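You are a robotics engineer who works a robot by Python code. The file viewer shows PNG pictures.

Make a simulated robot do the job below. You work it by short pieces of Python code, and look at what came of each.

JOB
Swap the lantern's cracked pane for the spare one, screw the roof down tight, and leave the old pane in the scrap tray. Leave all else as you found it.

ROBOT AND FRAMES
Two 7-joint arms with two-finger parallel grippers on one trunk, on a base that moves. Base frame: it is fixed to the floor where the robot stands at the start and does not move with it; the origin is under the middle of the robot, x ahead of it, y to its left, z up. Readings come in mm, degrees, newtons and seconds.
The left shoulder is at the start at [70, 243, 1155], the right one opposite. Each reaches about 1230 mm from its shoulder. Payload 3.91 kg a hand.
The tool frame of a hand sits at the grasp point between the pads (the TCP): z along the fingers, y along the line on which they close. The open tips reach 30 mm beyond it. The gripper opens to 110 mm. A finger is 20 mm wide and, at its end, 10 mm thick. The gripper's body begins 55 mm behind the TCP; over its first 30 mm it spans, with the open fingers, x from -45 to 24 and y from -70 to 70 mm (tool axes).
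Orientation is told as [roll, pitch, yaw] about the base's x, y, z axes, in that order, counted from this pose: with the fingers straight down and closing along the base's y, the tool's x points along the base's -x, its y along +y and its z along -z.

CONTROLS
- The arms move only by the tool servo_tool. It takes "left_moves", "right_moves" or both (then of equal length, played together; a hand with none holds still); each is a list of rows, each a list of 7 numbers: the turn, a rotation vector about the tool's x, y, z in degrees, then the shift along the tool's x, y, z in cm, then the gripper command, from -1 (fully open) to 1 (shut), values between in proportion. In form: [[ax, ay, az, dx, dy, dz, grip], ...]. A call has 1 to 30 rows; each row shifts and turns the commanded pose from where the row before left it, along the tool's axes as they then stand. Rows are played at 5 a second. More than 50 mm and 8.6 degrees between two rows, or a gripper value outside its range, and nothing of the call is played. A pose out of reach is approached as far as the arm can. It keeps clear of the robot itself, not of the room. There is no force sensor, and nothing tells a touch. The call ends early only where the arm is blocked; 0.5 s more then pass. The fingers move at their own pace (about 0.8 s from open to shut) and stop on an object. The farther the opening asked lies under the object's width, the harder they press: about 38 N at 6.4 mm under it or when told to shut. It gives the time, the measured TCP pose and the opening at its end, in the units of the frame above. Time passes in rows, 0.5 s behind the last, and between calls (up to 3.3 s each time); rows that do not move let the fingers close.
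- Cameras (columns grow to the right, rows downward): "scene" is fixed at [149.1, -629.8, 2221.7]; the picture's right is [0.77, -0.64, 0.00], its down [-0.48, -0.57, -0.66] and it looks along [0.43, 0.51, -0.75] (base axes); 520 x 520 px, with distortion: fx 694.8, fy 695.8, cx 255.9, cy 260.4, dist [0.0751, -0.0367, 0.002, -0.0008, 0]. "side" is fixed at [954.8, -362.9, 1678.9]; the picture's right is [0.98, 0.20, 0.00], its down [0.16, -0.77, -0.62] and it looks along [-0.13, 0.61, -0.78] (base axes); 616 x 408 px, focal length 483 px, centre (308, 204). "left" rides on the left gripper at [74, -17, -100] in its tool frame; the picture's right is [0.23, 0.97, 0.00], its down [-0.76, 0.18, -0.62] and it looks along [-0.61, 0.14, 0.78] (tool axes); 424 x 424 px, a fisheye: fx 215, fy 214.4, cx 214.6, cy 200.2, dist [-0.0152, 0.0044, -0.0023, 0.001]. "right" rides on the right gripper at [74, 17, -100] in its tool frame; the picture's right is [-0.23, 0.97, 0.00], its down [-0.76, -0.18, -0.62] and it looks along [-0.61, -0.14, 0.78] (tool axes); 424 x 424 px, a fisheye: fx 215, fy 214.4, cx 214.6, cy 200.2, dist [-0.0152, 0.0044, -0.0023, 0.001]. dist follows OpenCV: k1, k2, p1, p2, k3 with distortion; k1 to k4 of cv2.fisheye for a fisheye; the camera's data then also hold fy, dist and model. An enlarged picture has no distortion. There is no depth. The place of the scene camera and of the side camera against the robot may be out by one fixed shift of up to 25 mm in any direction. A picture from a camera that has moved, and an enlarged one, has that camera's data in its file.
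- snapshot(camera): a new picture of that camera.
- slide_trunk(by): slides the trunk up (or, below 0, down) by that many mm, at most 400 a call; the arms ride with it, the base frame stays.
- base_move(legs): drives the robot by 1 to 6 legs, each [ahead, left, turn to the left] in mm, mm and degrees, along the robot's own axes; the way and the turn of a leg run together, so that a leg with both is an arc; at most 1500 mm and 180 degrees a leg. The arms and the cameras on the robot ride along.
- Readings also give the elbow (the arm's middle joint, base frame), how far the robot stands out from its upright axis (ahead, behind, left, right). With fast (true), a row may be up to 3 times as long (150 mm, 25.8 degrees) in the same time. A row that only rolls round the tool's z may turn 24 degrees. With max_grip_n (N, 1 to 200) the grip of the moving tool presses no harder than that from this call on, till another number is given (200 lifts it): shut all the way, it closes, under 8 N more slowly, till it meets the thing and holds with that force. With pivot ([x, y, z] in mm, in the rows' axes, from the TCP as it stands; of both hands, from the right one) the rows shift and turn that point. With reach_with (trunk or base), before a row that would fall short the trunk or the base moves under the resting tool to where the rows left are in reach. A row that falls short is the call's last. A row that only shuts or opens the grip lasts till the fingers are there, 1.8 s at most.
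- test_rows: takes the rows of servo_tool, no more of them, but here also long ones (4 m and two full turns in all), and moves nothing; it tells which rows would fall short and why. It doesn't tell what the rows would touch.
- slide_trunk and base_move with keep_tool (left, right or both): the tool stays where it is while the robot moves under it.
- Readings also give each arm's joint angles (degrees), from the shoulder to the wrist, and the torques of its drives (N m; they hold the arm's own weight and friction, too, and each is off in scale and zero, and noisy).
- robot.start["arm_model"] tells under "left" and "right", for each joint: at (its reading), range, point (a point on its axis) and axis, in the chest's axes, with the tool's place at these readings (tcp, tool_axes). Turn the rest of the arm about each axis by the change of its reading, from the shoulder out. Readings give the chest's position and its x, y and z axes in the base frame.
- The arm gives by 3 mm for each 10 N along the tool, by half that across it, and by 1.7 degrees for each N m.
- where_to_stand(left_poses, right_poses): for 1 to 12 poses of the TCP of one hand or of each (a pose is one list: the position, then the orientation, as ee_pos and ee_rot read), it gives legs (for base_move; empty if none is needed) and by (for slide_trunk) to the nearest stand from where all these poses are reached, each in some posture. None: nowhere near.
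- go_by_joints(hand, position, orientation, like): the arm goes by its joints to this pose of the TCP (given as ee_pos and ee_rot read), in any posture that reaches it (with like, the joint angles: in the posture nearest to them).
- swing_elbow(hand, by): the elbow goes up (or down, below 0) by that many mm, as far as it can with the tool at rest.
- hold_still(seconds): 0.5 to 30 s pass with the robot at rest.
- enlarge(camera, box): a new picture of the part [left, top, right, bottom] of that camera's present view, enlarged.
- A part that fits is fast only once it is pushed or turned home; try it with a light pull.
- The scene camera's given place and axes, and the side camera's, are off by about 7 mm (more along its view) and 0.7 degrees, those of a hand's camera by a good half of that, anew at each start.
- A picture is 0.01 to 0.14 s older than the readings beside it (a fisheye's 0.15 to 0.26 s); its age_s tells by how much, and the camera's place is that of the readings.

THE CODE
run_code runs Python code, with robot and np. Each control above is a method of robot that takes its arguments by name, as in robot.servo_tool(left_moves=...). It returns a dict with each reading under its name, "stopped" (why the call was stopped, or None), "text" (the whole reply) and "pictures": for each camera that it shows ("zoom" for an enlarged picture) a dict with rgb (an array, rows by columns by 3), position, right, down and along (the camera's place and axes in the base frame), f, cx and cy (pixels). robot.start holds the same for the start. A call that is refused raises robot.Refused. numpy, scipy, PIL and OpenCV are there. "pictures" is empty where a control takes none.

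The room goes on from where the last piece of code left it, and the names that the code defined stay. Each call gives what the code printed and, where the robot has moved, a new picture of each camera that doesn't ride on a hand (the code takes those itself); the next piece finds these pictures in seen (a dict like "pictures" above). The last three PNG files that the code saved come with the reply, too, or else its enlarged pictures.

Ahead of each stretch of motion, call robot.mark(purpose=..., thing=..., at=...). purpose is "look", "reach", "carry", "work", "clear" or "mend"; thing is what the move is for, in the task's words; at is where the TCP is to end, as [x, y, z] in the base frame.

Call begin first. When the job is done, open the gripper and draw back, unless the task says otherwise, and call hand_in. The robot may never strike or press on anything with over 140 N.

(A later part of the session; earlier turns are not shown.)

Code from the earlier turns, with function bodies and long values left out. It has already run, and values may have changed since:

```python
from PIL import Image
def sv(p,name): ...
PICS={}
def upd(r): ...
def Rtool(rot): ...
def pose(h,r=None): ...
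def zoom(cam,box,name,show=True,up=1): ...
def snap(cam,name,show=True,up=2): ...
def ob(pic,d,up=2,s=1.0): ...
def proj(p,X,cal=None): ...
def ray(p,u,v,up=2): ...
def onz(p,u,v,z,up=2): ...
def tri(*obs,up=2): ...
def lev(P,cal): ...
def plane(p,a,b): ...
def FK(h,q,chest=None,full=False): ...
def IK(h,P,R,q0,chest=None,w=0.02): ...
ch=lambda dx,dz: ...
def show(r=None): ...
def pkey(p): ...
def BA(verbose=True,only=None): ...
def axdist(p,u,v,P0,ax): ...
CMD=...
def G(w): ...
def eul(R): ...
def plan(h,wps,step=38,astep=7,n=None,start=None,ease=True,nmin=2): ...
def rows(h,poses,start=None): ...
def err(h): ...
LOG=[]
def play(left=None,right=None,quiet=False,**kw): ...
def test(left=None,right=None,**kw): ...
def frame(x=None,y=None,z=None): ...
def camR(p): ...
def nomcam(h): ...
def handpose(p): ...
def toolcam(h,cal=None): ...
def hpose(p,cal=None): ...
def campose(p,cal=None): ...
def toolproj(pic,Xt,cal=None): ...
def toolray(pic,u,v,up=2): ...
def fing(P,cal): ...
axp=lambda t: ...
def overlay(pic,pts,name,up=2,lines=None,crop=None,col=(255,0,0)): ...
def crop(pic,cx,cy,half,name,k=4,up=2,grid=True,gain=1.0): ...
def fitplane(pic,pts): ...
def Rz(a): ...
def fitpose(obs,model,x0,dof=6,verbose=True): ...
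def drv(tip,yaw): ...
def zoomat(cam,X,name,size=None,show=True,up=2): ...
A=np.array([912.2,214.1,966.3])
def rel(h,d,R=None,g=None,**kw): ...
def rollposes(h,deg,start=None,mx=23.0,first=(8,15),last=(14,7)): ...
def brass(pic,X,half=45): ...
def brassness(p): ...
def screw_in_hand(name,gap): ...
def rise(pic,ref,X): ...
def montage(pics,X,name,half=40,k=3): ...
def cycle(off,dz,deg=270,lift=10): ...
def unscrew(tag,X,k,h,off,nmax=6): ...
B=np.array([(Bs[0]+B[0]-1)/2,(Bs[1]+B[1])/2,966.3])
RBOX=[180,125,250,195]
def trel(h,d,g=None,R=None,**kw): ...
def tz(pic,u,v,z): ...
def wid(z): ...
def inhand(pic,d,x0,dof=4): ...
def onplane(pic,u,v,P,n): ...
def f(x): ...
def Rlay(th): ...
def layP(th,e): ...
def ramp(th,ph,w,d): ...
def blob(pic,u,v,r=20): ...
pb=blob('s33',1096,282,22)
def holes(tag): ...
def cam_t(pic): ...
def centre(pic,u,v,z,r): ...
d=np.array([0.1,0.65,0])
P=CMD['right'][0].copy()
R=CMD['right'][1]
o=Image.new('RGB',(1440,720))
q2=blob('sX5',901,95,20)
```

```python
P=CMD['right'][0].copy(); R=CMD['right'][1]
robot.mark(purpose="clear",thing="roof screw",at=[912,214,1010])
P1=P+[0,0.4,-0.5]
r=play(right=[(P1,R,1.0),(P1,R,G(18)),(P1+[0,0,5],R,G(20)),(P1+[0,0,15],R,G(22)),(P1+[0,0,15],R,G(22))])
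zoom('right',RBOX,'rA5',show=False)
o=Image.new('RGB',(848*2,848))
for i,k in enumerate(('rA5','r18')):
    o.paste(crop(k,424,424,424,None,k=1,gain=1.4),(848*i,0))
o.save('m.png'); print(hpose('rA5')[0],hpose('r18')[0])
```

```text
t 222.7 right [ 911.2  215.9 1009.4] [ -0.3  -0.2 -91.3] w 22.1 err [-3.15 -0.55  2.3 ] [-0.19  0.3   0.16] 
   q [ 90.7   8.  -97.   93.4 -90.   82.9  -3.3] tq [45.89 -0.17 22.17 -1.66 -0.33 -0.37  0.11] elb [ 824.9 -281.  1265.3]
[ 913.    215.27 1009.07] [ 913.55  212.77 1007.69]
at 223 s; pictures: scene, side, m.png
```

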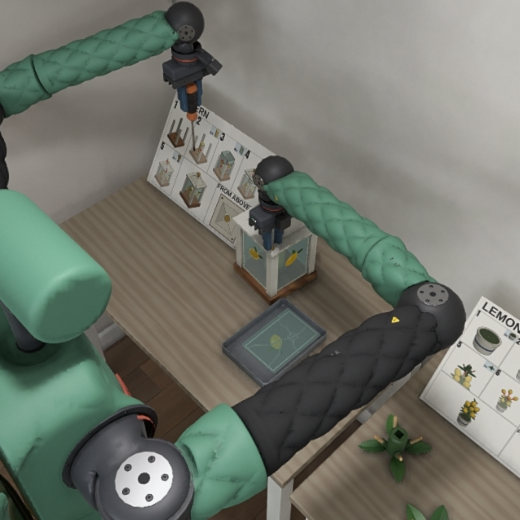

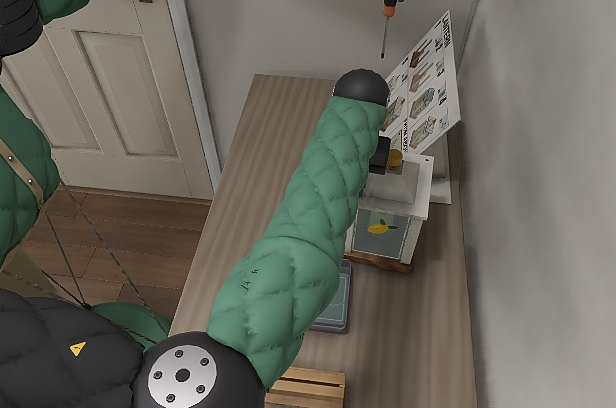

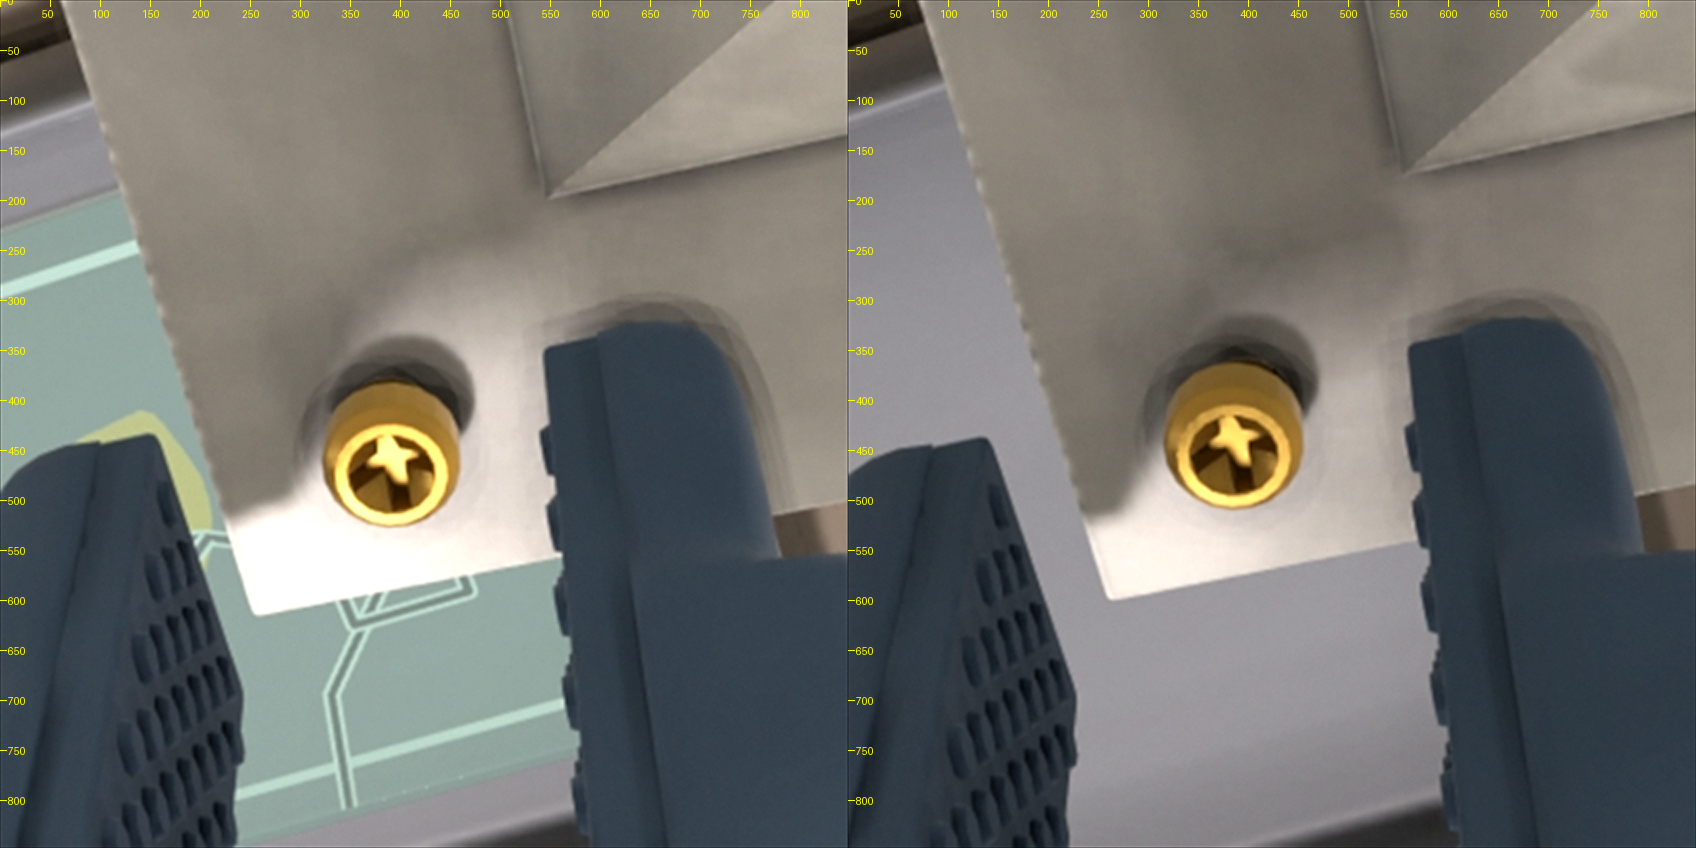

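```python
X1=onz('r30',378,404,785.8); print(X1)
robot.mark(purpose="reach",thing="roof screw",at=[720,-66,811])
P=CMD['right'][0].copy(); R=CMD['right'][1]
T=np.r_[X1[:2],826]+[2.0,1.0,-1.3]
p=plan('right',[(P+[-25,-32,14],R,G(22)),((790,50,965),R,G(22)),(T+[2,3,45],R,G(22)),(T,R,G(22))],step=42)
p+=[p[-1]]
r=play(right=p)
zoom('right',RBOX,'rH1b',up=2)
zoom('side',PICS['sA6']['box'],'sA7',show=False); print('rise vs loose',rise('sA7','sA6',A+[0,0,3]),'vs tight',rise('sA7','s15',A) if PICS['s15']['box']==PICS['sA6']['box'] else (PICS['s15']['box'],PICS['sA6']['box']))
montage(['sA6','sA7'],A+[0,0,3],'m')
zoom('side',[345,150,448,238],'sX6',up=2); q2=blob('sX6',901,95,20); print(onz('sX6',*q2,961.9)-onz('s33',*pb,958))
```

```text
[719.64 -65.51 785.8 ]
t 225.7 right [719.9 -66.4 826.2] [ -0.2  -0.1 -91.3] w 22.1 err [-1.74 -1.89  1.5 ] [-0.1   0.2   0.16] 
   q [  81.1   37.2 -112.7  128.3 -114.3   73.1    7.6] tq [37.09  2.52 18.    4.63 -0.44 -0.35  0.21] elb [ 729.8 -542.4 1182. ]
rise vs loose (np.float64(0.2), np.float64(9.4)) vs tight (np.float64(3.8), np.float64(20.7))
[ 0.18 -0.11  3.9 ]
at 226 s; pictures: scene, side, rH1b.png, m.png, sX6.png
```

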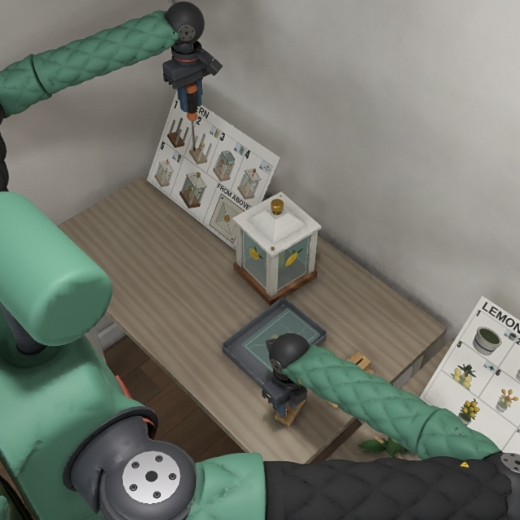

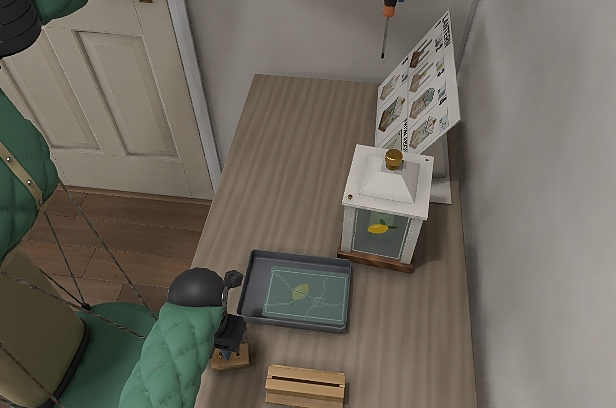

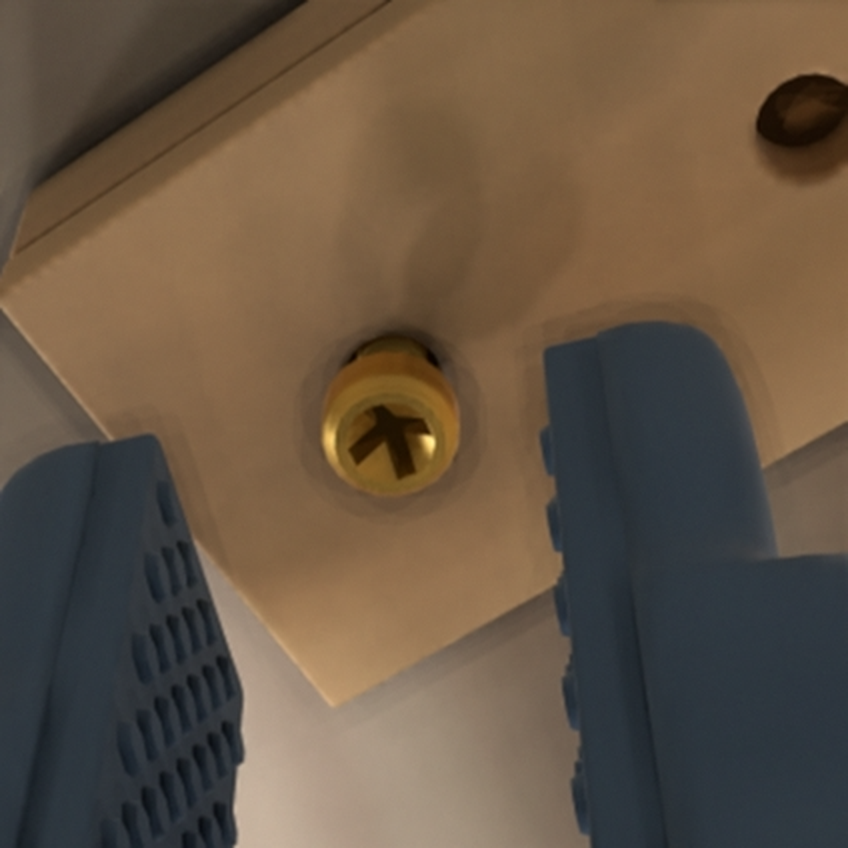

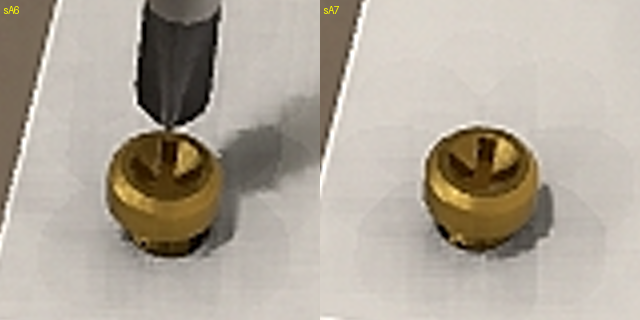

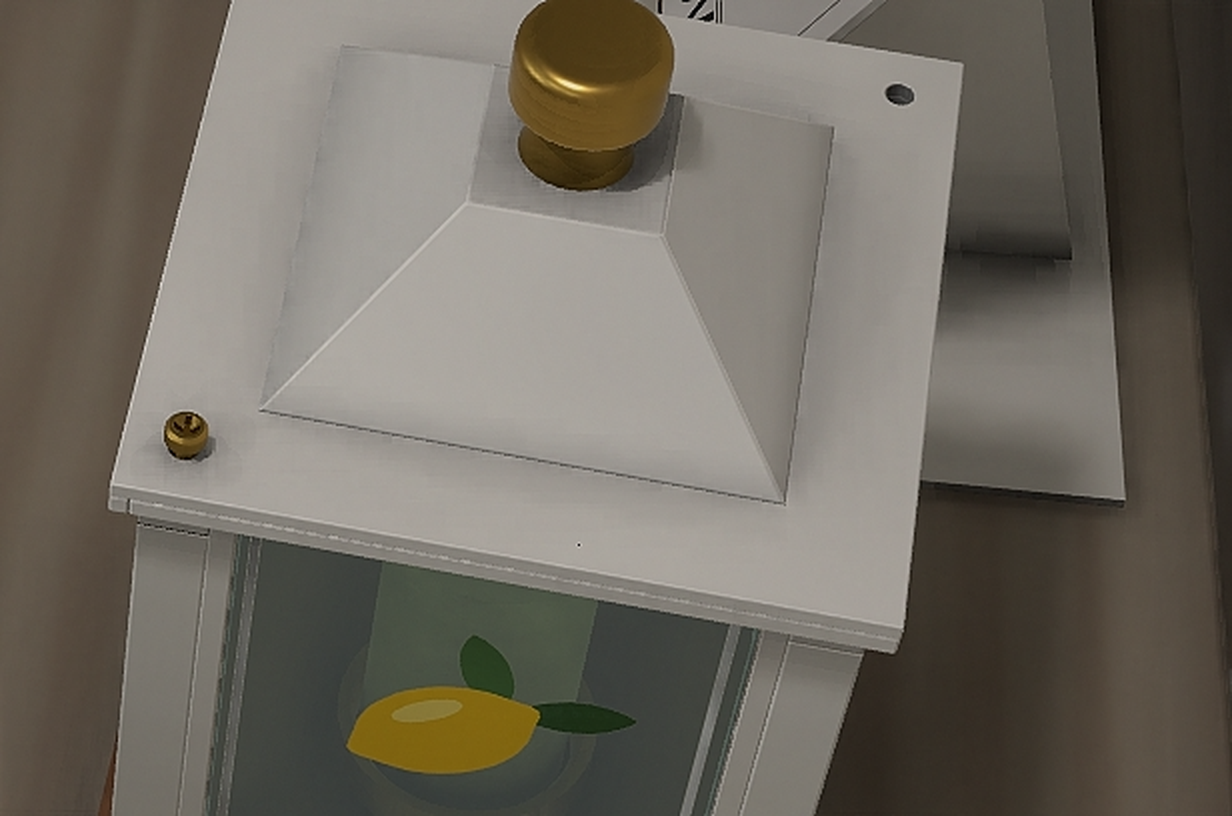

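```python
Pr,Rr=hpose('rH1b'); X=onz('rH1b',390,445,785.6); o=Rr.T@(X-Pr); print(Pr,X,o)
P=CMD['right'][0].copy(); R=CMD['right'][1]
d=R@np.r_[o[:2],0]+[0,-0.5,0]; dz=-(o[2]-25.0)
Pg1=P+d+[0,0,dz]; print(d,dz)
p=[(P+d+[0,0,-6],R,G(21)),(P+d+[0,0,-12.5],R,G(19)),(Pg1,R,G(18)),(Pg1,R,G(18)),(Pg1,R,1.0)]
r=play(right=p,max_grip_n=20)
zoom('right',RBOX,'rH1c',up=2); print(hpose('rH1c')[0])
```

```text
[720.51 -66.5  826.28] [720.64 -66.31 785.6 ] [ 0.32  0.23 40.68]
[ 0.23 -0.19  0.  ] -15.681457907133499
t 227.3 right [720.7 -67.4 811.6] [ -0.2  -0.1 -91.3] w 8.1 err [-1.18 -2.7   2.58] [-0.1   0.2   0.16] 
   q [  79.8   37.1 -113.2  127.3 -115.6   72.4    7.3] tq [35.86  1.99 17.92  3.4  -0.39 -0.48  0.07] elb [ 725.4 -540.2 1172.1]
[720.6  -67.49 810.89]
at 227 s; pictures: scene, side, rH1c.png
```

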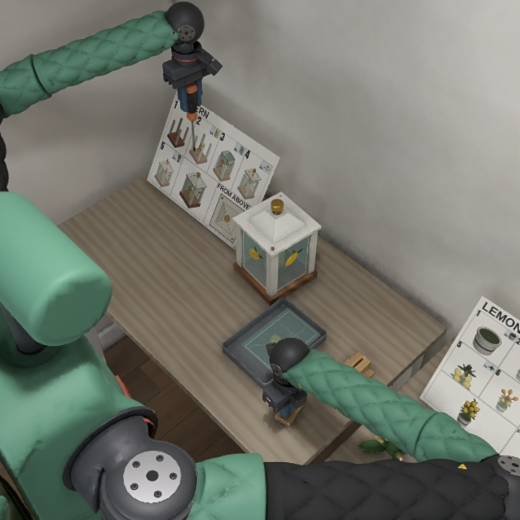

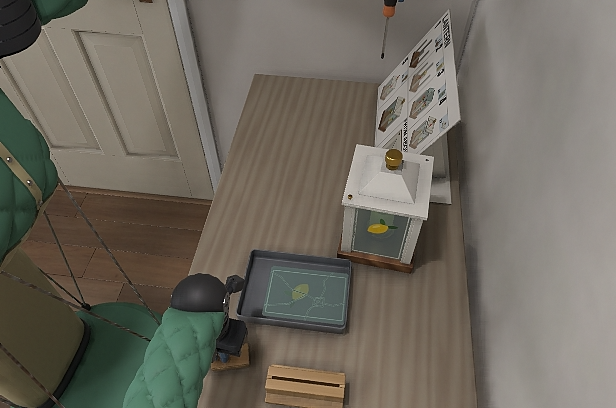

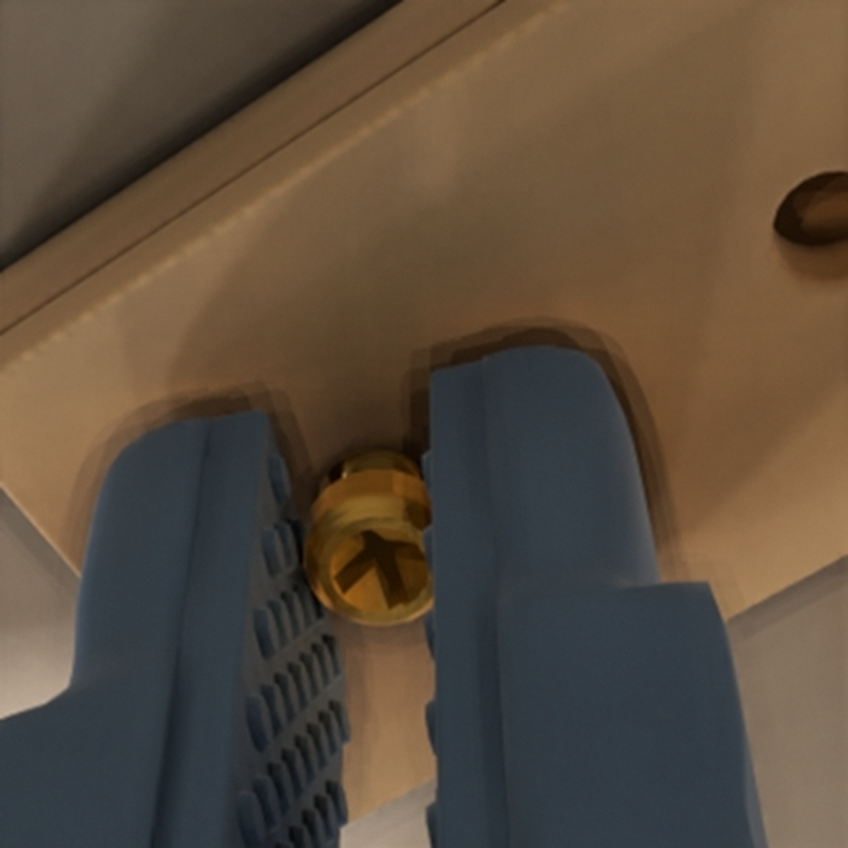

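```python
robot.mark(purpose="carry",thing="roof screw",at=[1050,344,994])
P=CMD['right'][0].copy(); R=CMD['right'][1]
T=np.array([1050.0,344.4-0.6,1005.3])+[2.2,1.0,-1.3]
p=[(P+[0,0,5],R,1.0),(P+[0,0,16],R,1.0)]
p+=plan('right',[(P+[4,6,60],R,1.0),((860,75,1000),R,1.0),((1025,228,1042),R,1.0),(T+[0,-14,20],R,1.0),(T,R,1.0)],start=p[-1],step=42)
p+=[p[-1]]
print(len(p)); test(right=p)
r=play(right=p)
zoom('right',RBOX,'rB1',up=2); crop('rB1',388,450,90,'m',k=5,gain=1.6); print(hpose('rB1')[0])
```

```text
21
21 every row is in reach
t 232.6 right [1050.7  343.2 1004.3] [ -0.2  -0.1 -91.3] w 8.1 err [-1.5 -1.6  0.3] [-0.1   0.2   0.16] 
   q [ 89.  -10.5 -96.3  56.5 -87.8  83.9 -21.7] tq [50.99 -0.8  18.78 -2.46 -0.28 -0.7   0.09] elb [ 808.6 -107.5 1252.8]
[1051.04  342.67 1004.72]
at 233 s; pictures: scene, side, rB1.png, m.png
```

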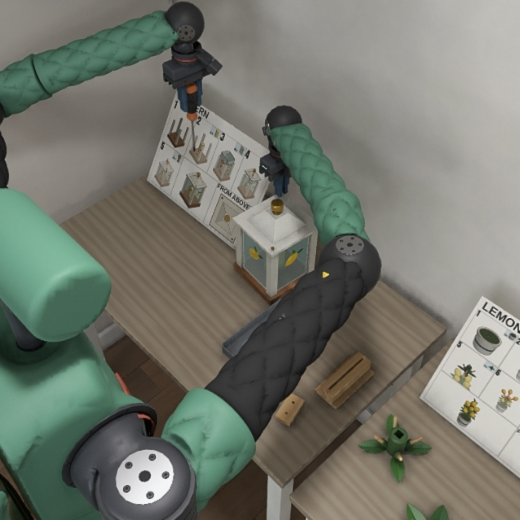

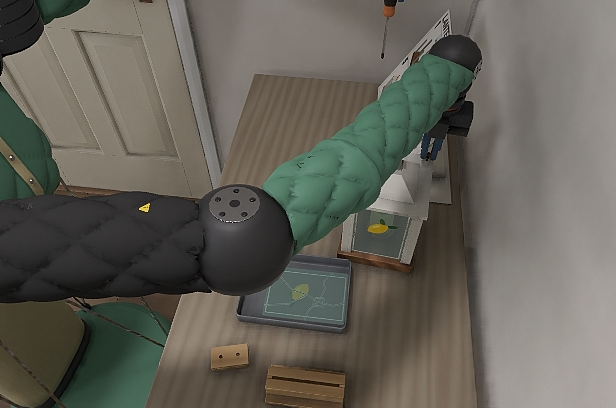

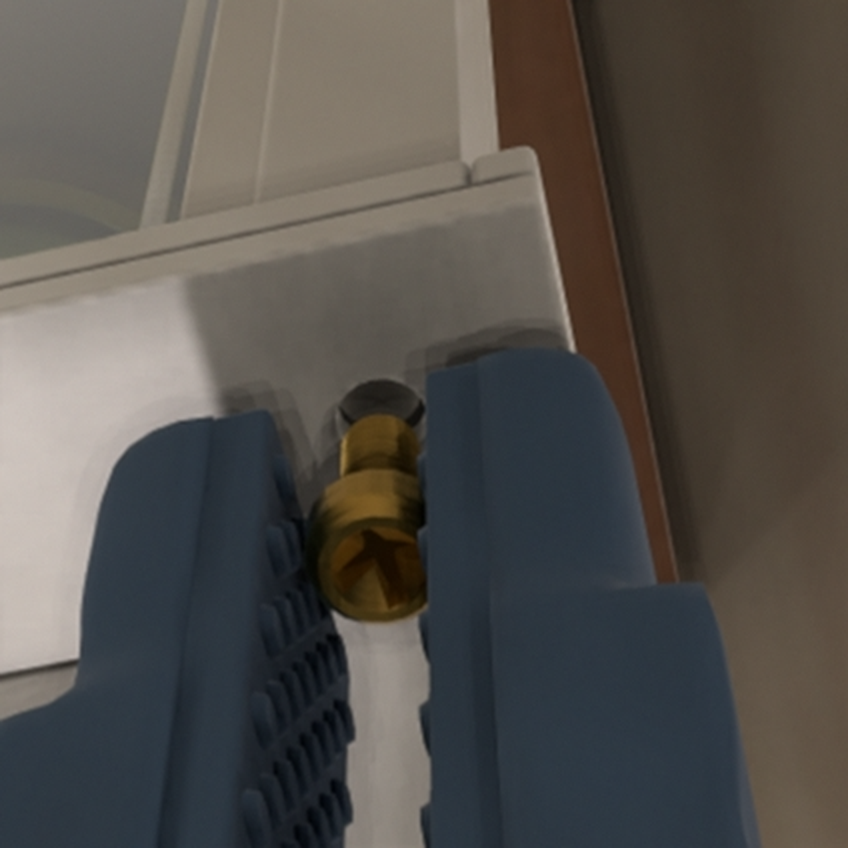

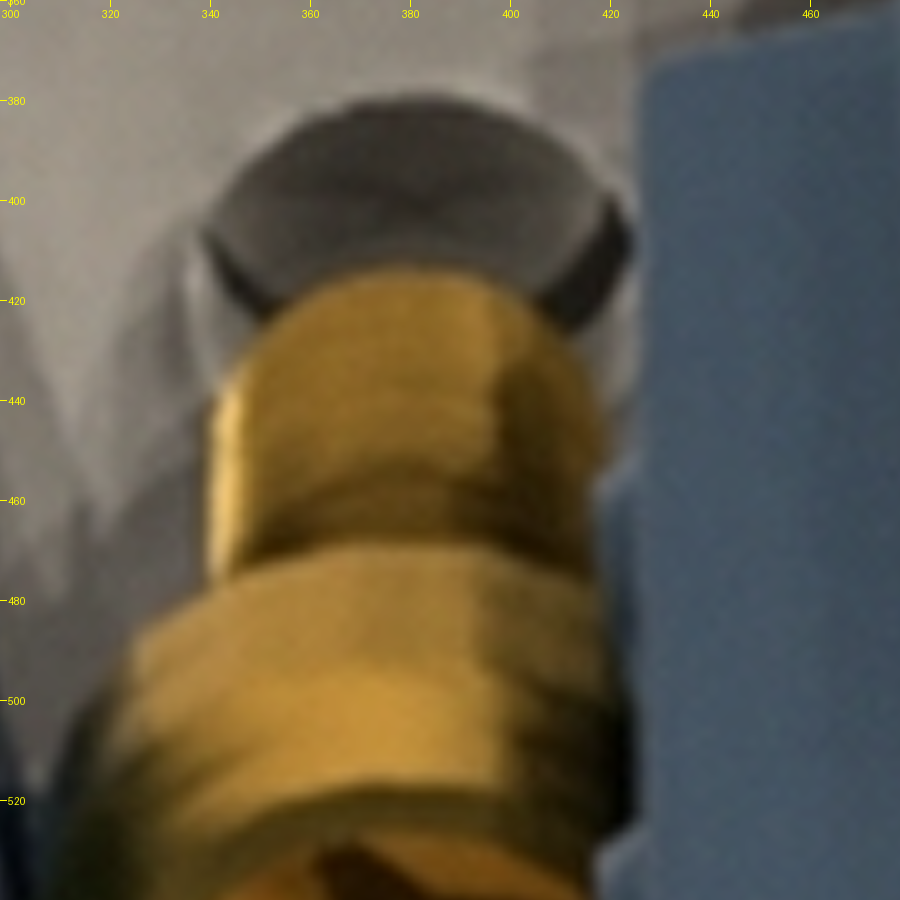

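```python
zh=1004.6-961.9
print('hole',centre('rB1',381,379,zh,3.1),'left',tz('rB1',335.5,418,zh))
for z in (39.3,40.0): print(z,centre('rB1',380.5,413,z,2.55))
zoomat('side',B,'sBa',size=40)
```

```text
hole [ 1.02 -0.27] left [ 2.   -3.04 42.7 ]
39.3 [ 0.9 -0.3]
40.0 [ 0.55 -0.39]
at 233 s; pictures: sBa.png
```

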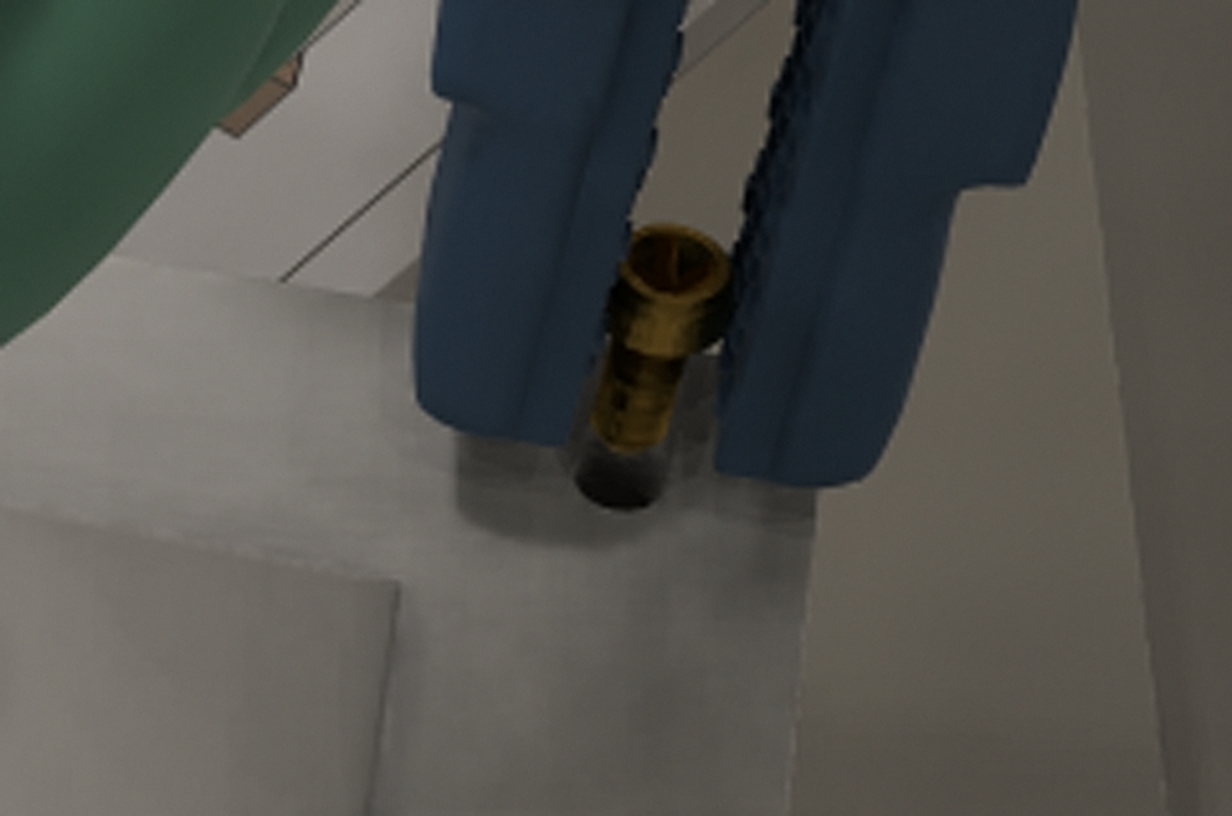

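```python
P=CMD['right'][0].copy(); R=CMD['right'][1]
d=np.array([0.1,-0.3,0])
r=play(right=[(P+d+[0,0,-2],R,1.0),(P+d+[0,0,-4.2],R,1.0),(P+d+[0,0,-6.2],R,1.0),(P+d+[0,0,-6.2],R,1.0)])
zoom('right',RBOX,'rB2',show=False); crop('rB2',388,450,90,'m',k=5,gain=1.6); zoomat('side',B,'sBb',size=40); print(hpose('rB2')[0])
```

```text
t 233.5 right [1050.1  342.   998.7] [ -0.2  -0.1 -91.3] w 8.1 err [-2.2 -2.5  0.9] [-0.1   0.2   0.16] 
   q [ 88.7 -10.5 -96.5  56.4 -88.   83.7 -21.8] tq [50.24 -1.2  17.45 -3.15 -0.34 -0.59  0.03] elb [ 812.2 -108.  1251.5]
[1050.53  341.6   998.83]
at 234 s; pictures: scene, side, m.png, sBb.png
```

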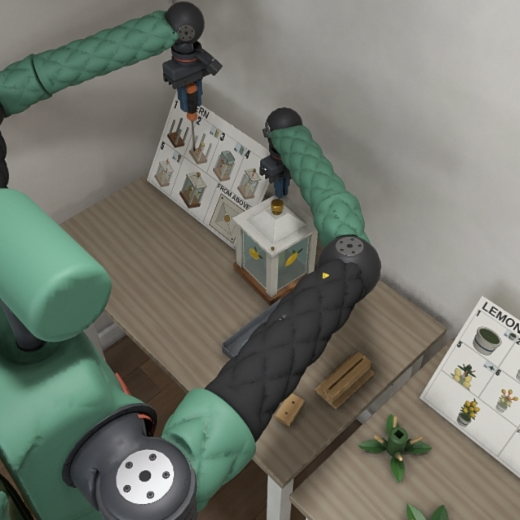

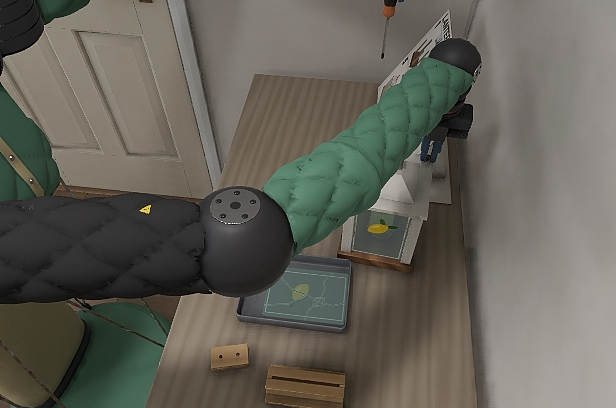

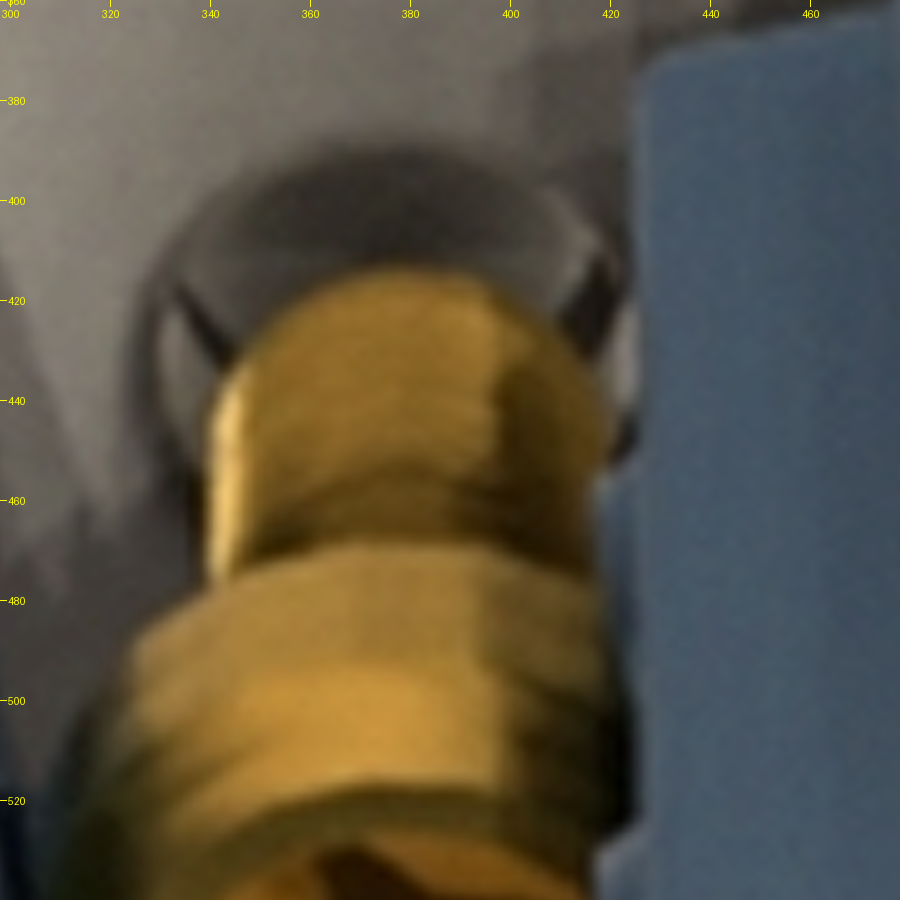

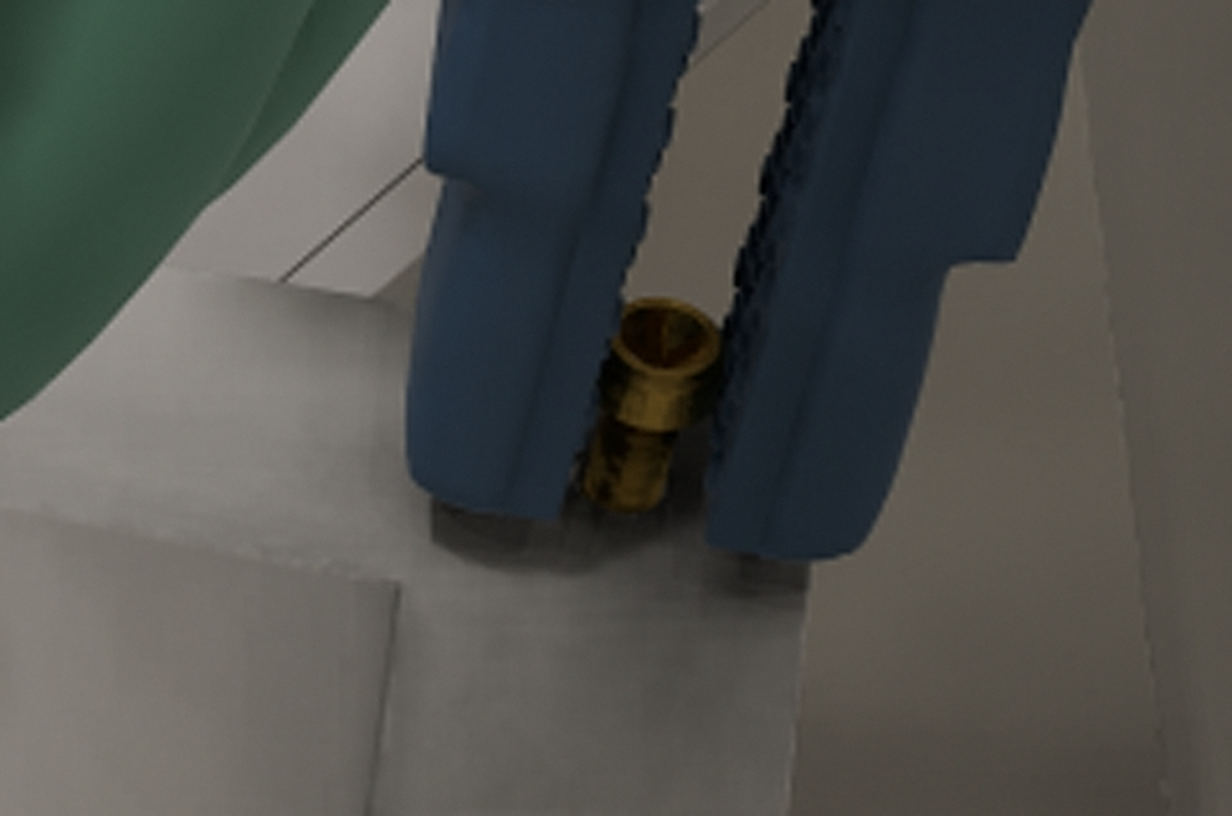

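```python
P=CMD['right'][0].copy(); R=CMD['right'][1]
r=play(right=[(P+[-0.1,1.2,0],R,1.0),(P+[-0.1,1.3,-1.2],R,1.0),(P+[-0.1,1.4,-2.6],R,1.0),(P+[-0.1,1.4,-2.6],R,1.0)])
zoom('right',RBOX,'rB3',show=False); crop('rB3',388,450,90,'m',k=5,gain=1.6); zoomat('side',B,'sBc',size=40); print(hpose('rB3')[0])
```

```text
t 234.4 right [1050.   342.9  996.7] [ -0.2  -0.1 -91.3] w 8.1 err [-2.2 -3.   1.5] [-0.1   0.2   0.16] 
   q [ 88.6 -10.7 -96.5  56.1 -88.   83.6 -21.9] tq [49.4  -1.74 18.76 -2.56 -0.61 -0.33  0.12] elb [ 809.2 -106.7 1247.1]
[1050.39  342.13  996.77]
at 234 s; pictures: scene, side, m.png, sBc.png
```

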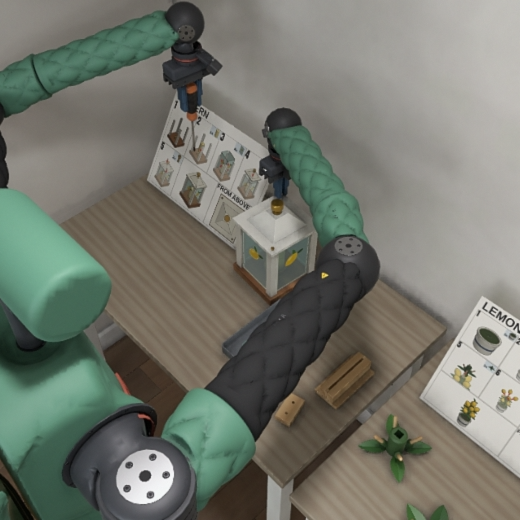

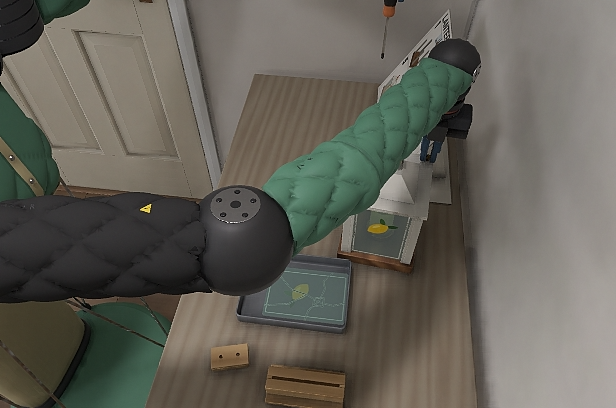

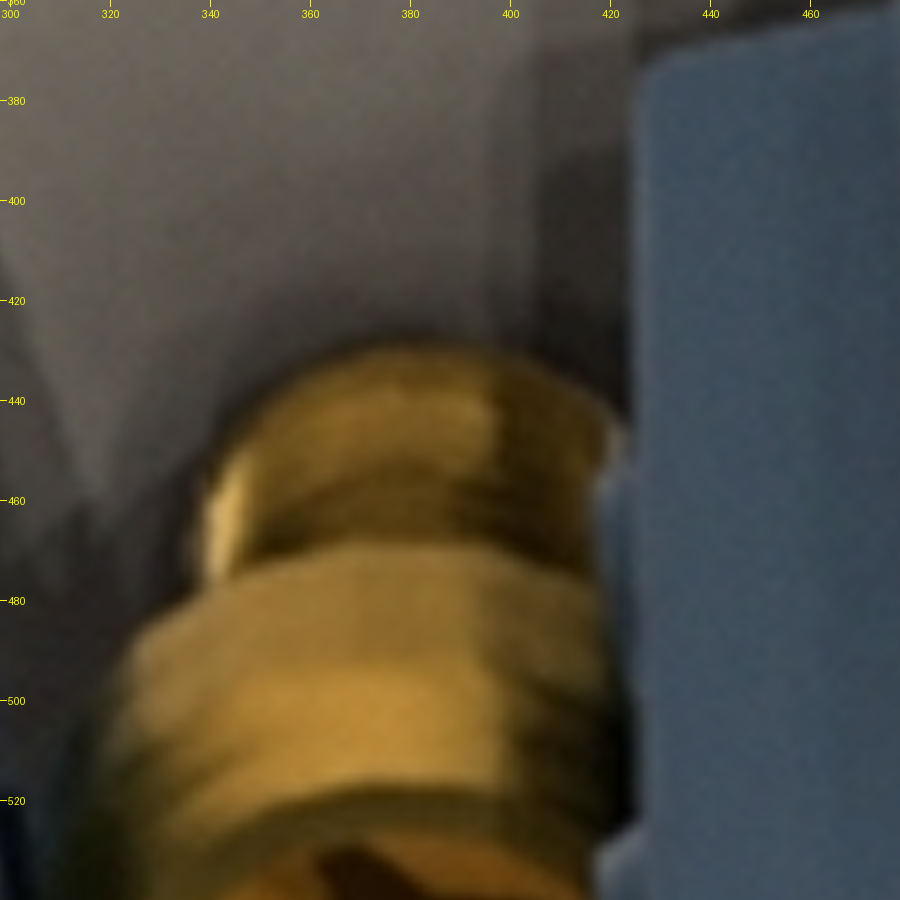

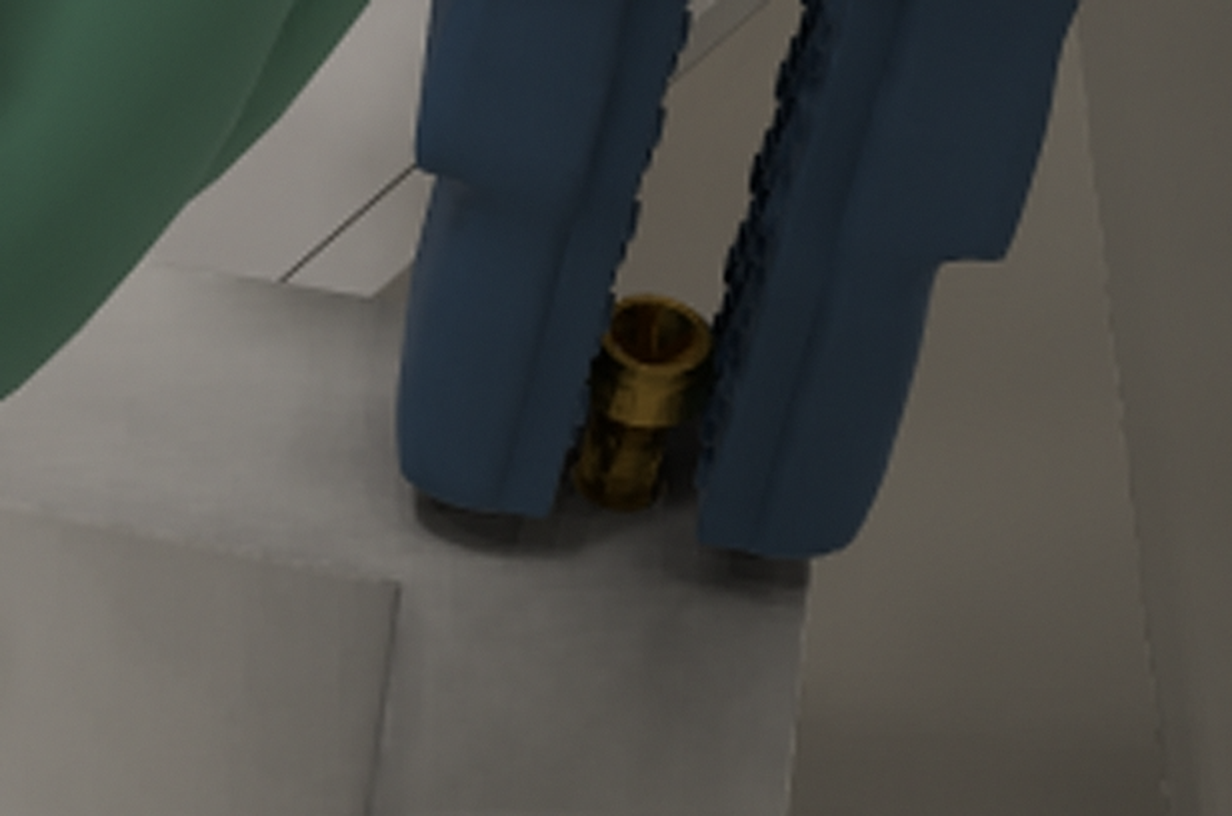

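```python
P=CMD['right'][0].copy(); R=CMD['right'][1]
P1=P+[0.1,0,-4.0]
r=play(right=[(P+[0.1,0,-2],R,1.0),(P1,R,1.0),(P1,R,1.0)])
zoomat('side',B,'sBd',size=40);zoom('right',RBOX,'rB4',show=False); crop('rB4',388,450,90,'m',k=5,gain=1.6)
```

```text
t 235.3 right [1049.7  342.1  992.5] [ -0.3  -0.1 -91.3] w 8.1 err [-2.6 -3.8  1.3] [-0.09  0.3   0.16] 
   q [ 88.3 -10.7 -96.7  56.  -88.1  83.4 -21.9] tq [51.85 -2.13 19.46 -3.53 -0.67 -1.2   0.05] elb [ 808.9 -104.3 1246.7]
at 235 s; pictures: scene, side, sBd.png, m.png
```

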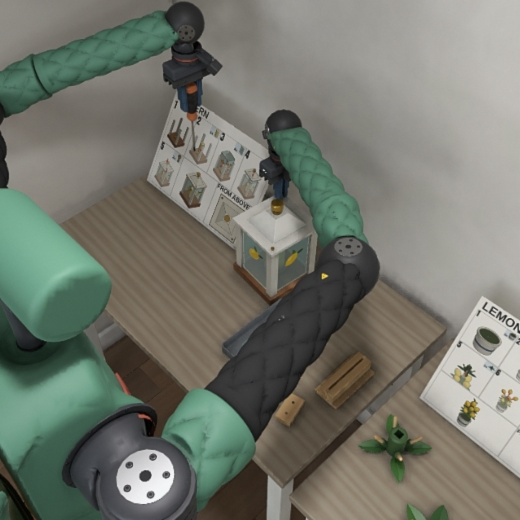

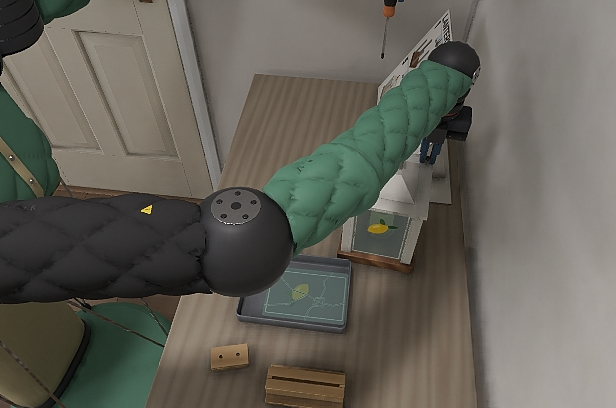

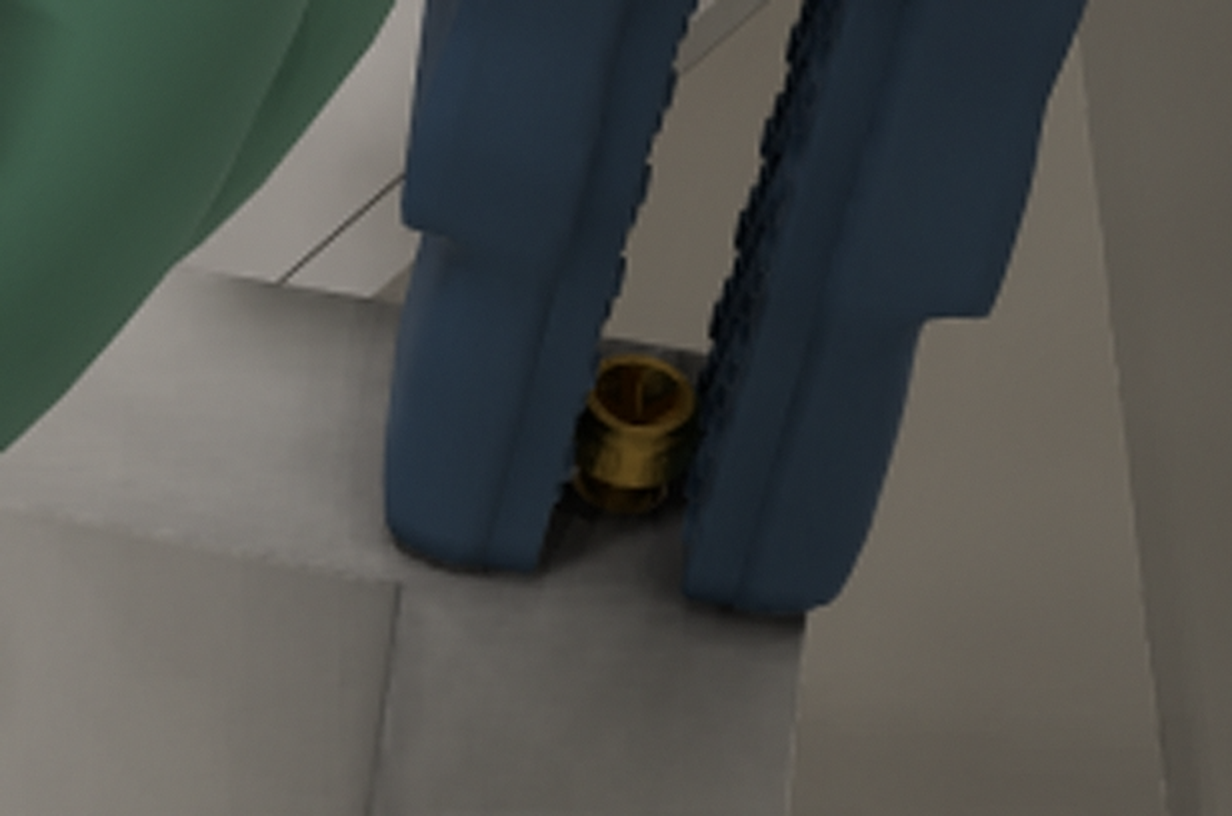

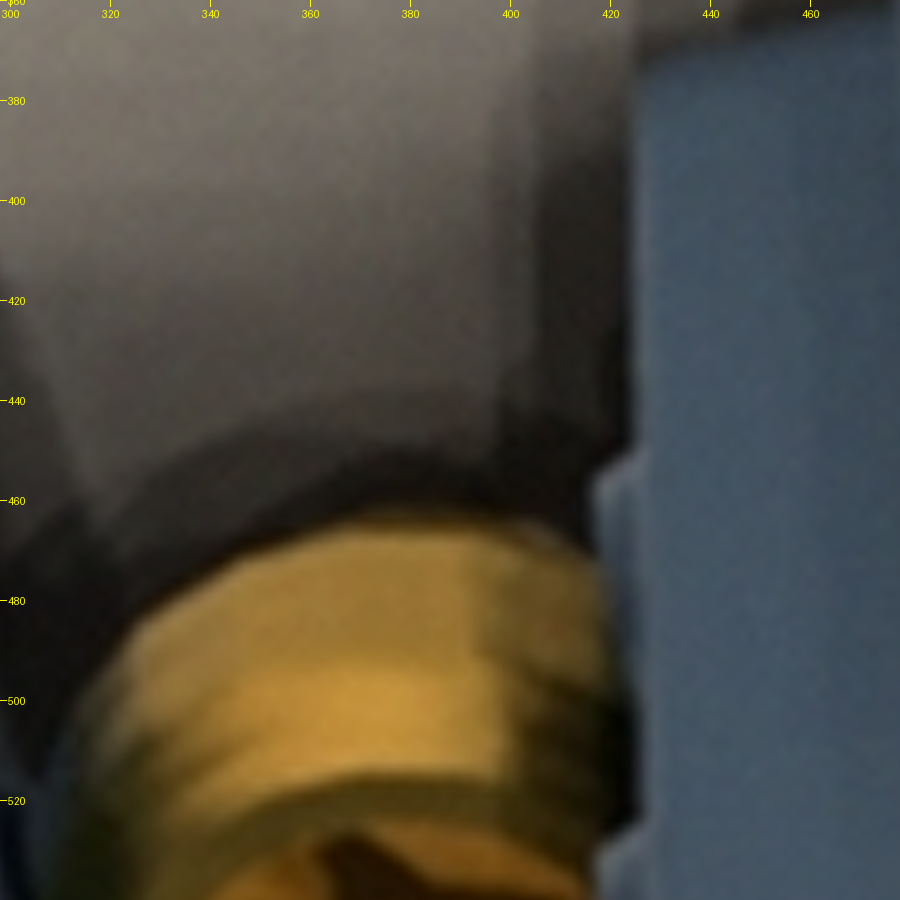

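```python
P=CMD['right'][0].copy(); R=CMD['right'][1]
robot.mark(purpose="clear",thing="roof screw",at=[1050,343,1008])
r=play(right=[(P+[0,0,0.4],R,G(18)),(P+[0,0.3,5],R,G(20)),(P+[0,0.3,15],R,G(22)),(P+[0,0.3,15],R,G(22))])
zoom('right',RBOX,'rB5',show=False)
o=Image.new('RGB',(1600,800))
o.paste(crop('rB5',390,440,100,None,k=4,gain=1.3),(0,0)); o.paste(crop('rA5',390,460,100,None,k=4,gain=1.0),(800,0)); o.save('m.png')
zoom('side',PICS['sB5']['box'],'sB6',show=False); print('rise vs loose',rise('sB6','sB5',B+[0,0,3]))
montage(['sB5','sB6'],B+[0,0,3],'m2')
print([ (l['time'],l['left_ee_pos'],l['left_ee_rot'],l['left_joint torques'][6]) for l in LOG if 'left_ee_pos' in l and 1120<l['left_ee_pos'][2]<1150])
```

```text
t 236.5 right [1049.6  342.9 1007.7] [ -0.1   0.3 -91.3] w 21.8 err [-2.7 -3.3  1.5] [0.3  0.09 0.16] 
   q [ 89.1 -10.6 -96.1  56.4 -87.7  83.9 -21.8] tq [48.89 -2.63 18.55 -1.58 -0.25 -0.29  0.08] elb [ 806.  -108.9 1252.5]
rise vs loose (np.float64(0.35), np.float64(3.0))
[(33.9, [913.9, 215.3, 1143.8], [0.4, 0.1, 178.7], 0.51), (35.1, [912.0, 214.6, 1128.3], [0.2, 0.1, 178.3], 0.42), (38.5, [911.9, 214.8, 1129.7], [-0.2, 0.1, 88.2], 0.47), (41.8, [910.8, 215.0, 1136.5], [0.1, -0.1, 178.7], 0.52), (48.1, [912.2, 214.1, 1138.5], [0.0, 0.0, 178.9], 0.45), (54.4, [912.2, 214.0, 1137.7], [0.0, -0.1, 178.9], 0.53), (60.6, [912.3, 215.3, 1138.5], [0.3, -0.1, 178.9], 0.45), (66.9, [911.9, 215.6, 1138.7], [0.1, 0.0, 178.6], 0.45), (73.1, [912.7, 215.1, 1138.6], [0.1, -0.1, 178.8], 0.55), (78.4, [1049.9, 344.6, 1136.7], [0.2, -0.1, 178.6], 0.48), (84.5, [1050.6, 344.8, 1137.8], [0.2, -0.4, 178.8], 0.45), (90.8, [1051.0, 344.8, 1137.9], [0.2, -0.5, 178.8], 0.49), (97.0, [1052.0, 344.1, 1138.0], [0.0, -0.1, 178.7], 0.59), (103.3, [1048.7, 345.1, 1140.0], [0.3, -0.5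, 178.8], 0.49), (109.6, [1051.0, 343.7, 1139.4], [0.2, -0.2, 179.0], 0.53), (113.5, [1049.7, 344.6, 1140.7], [0.0, 0.3, 88.5], 0.48)]
at 237 s; pictures: scene, side, m.png, m2.png
```

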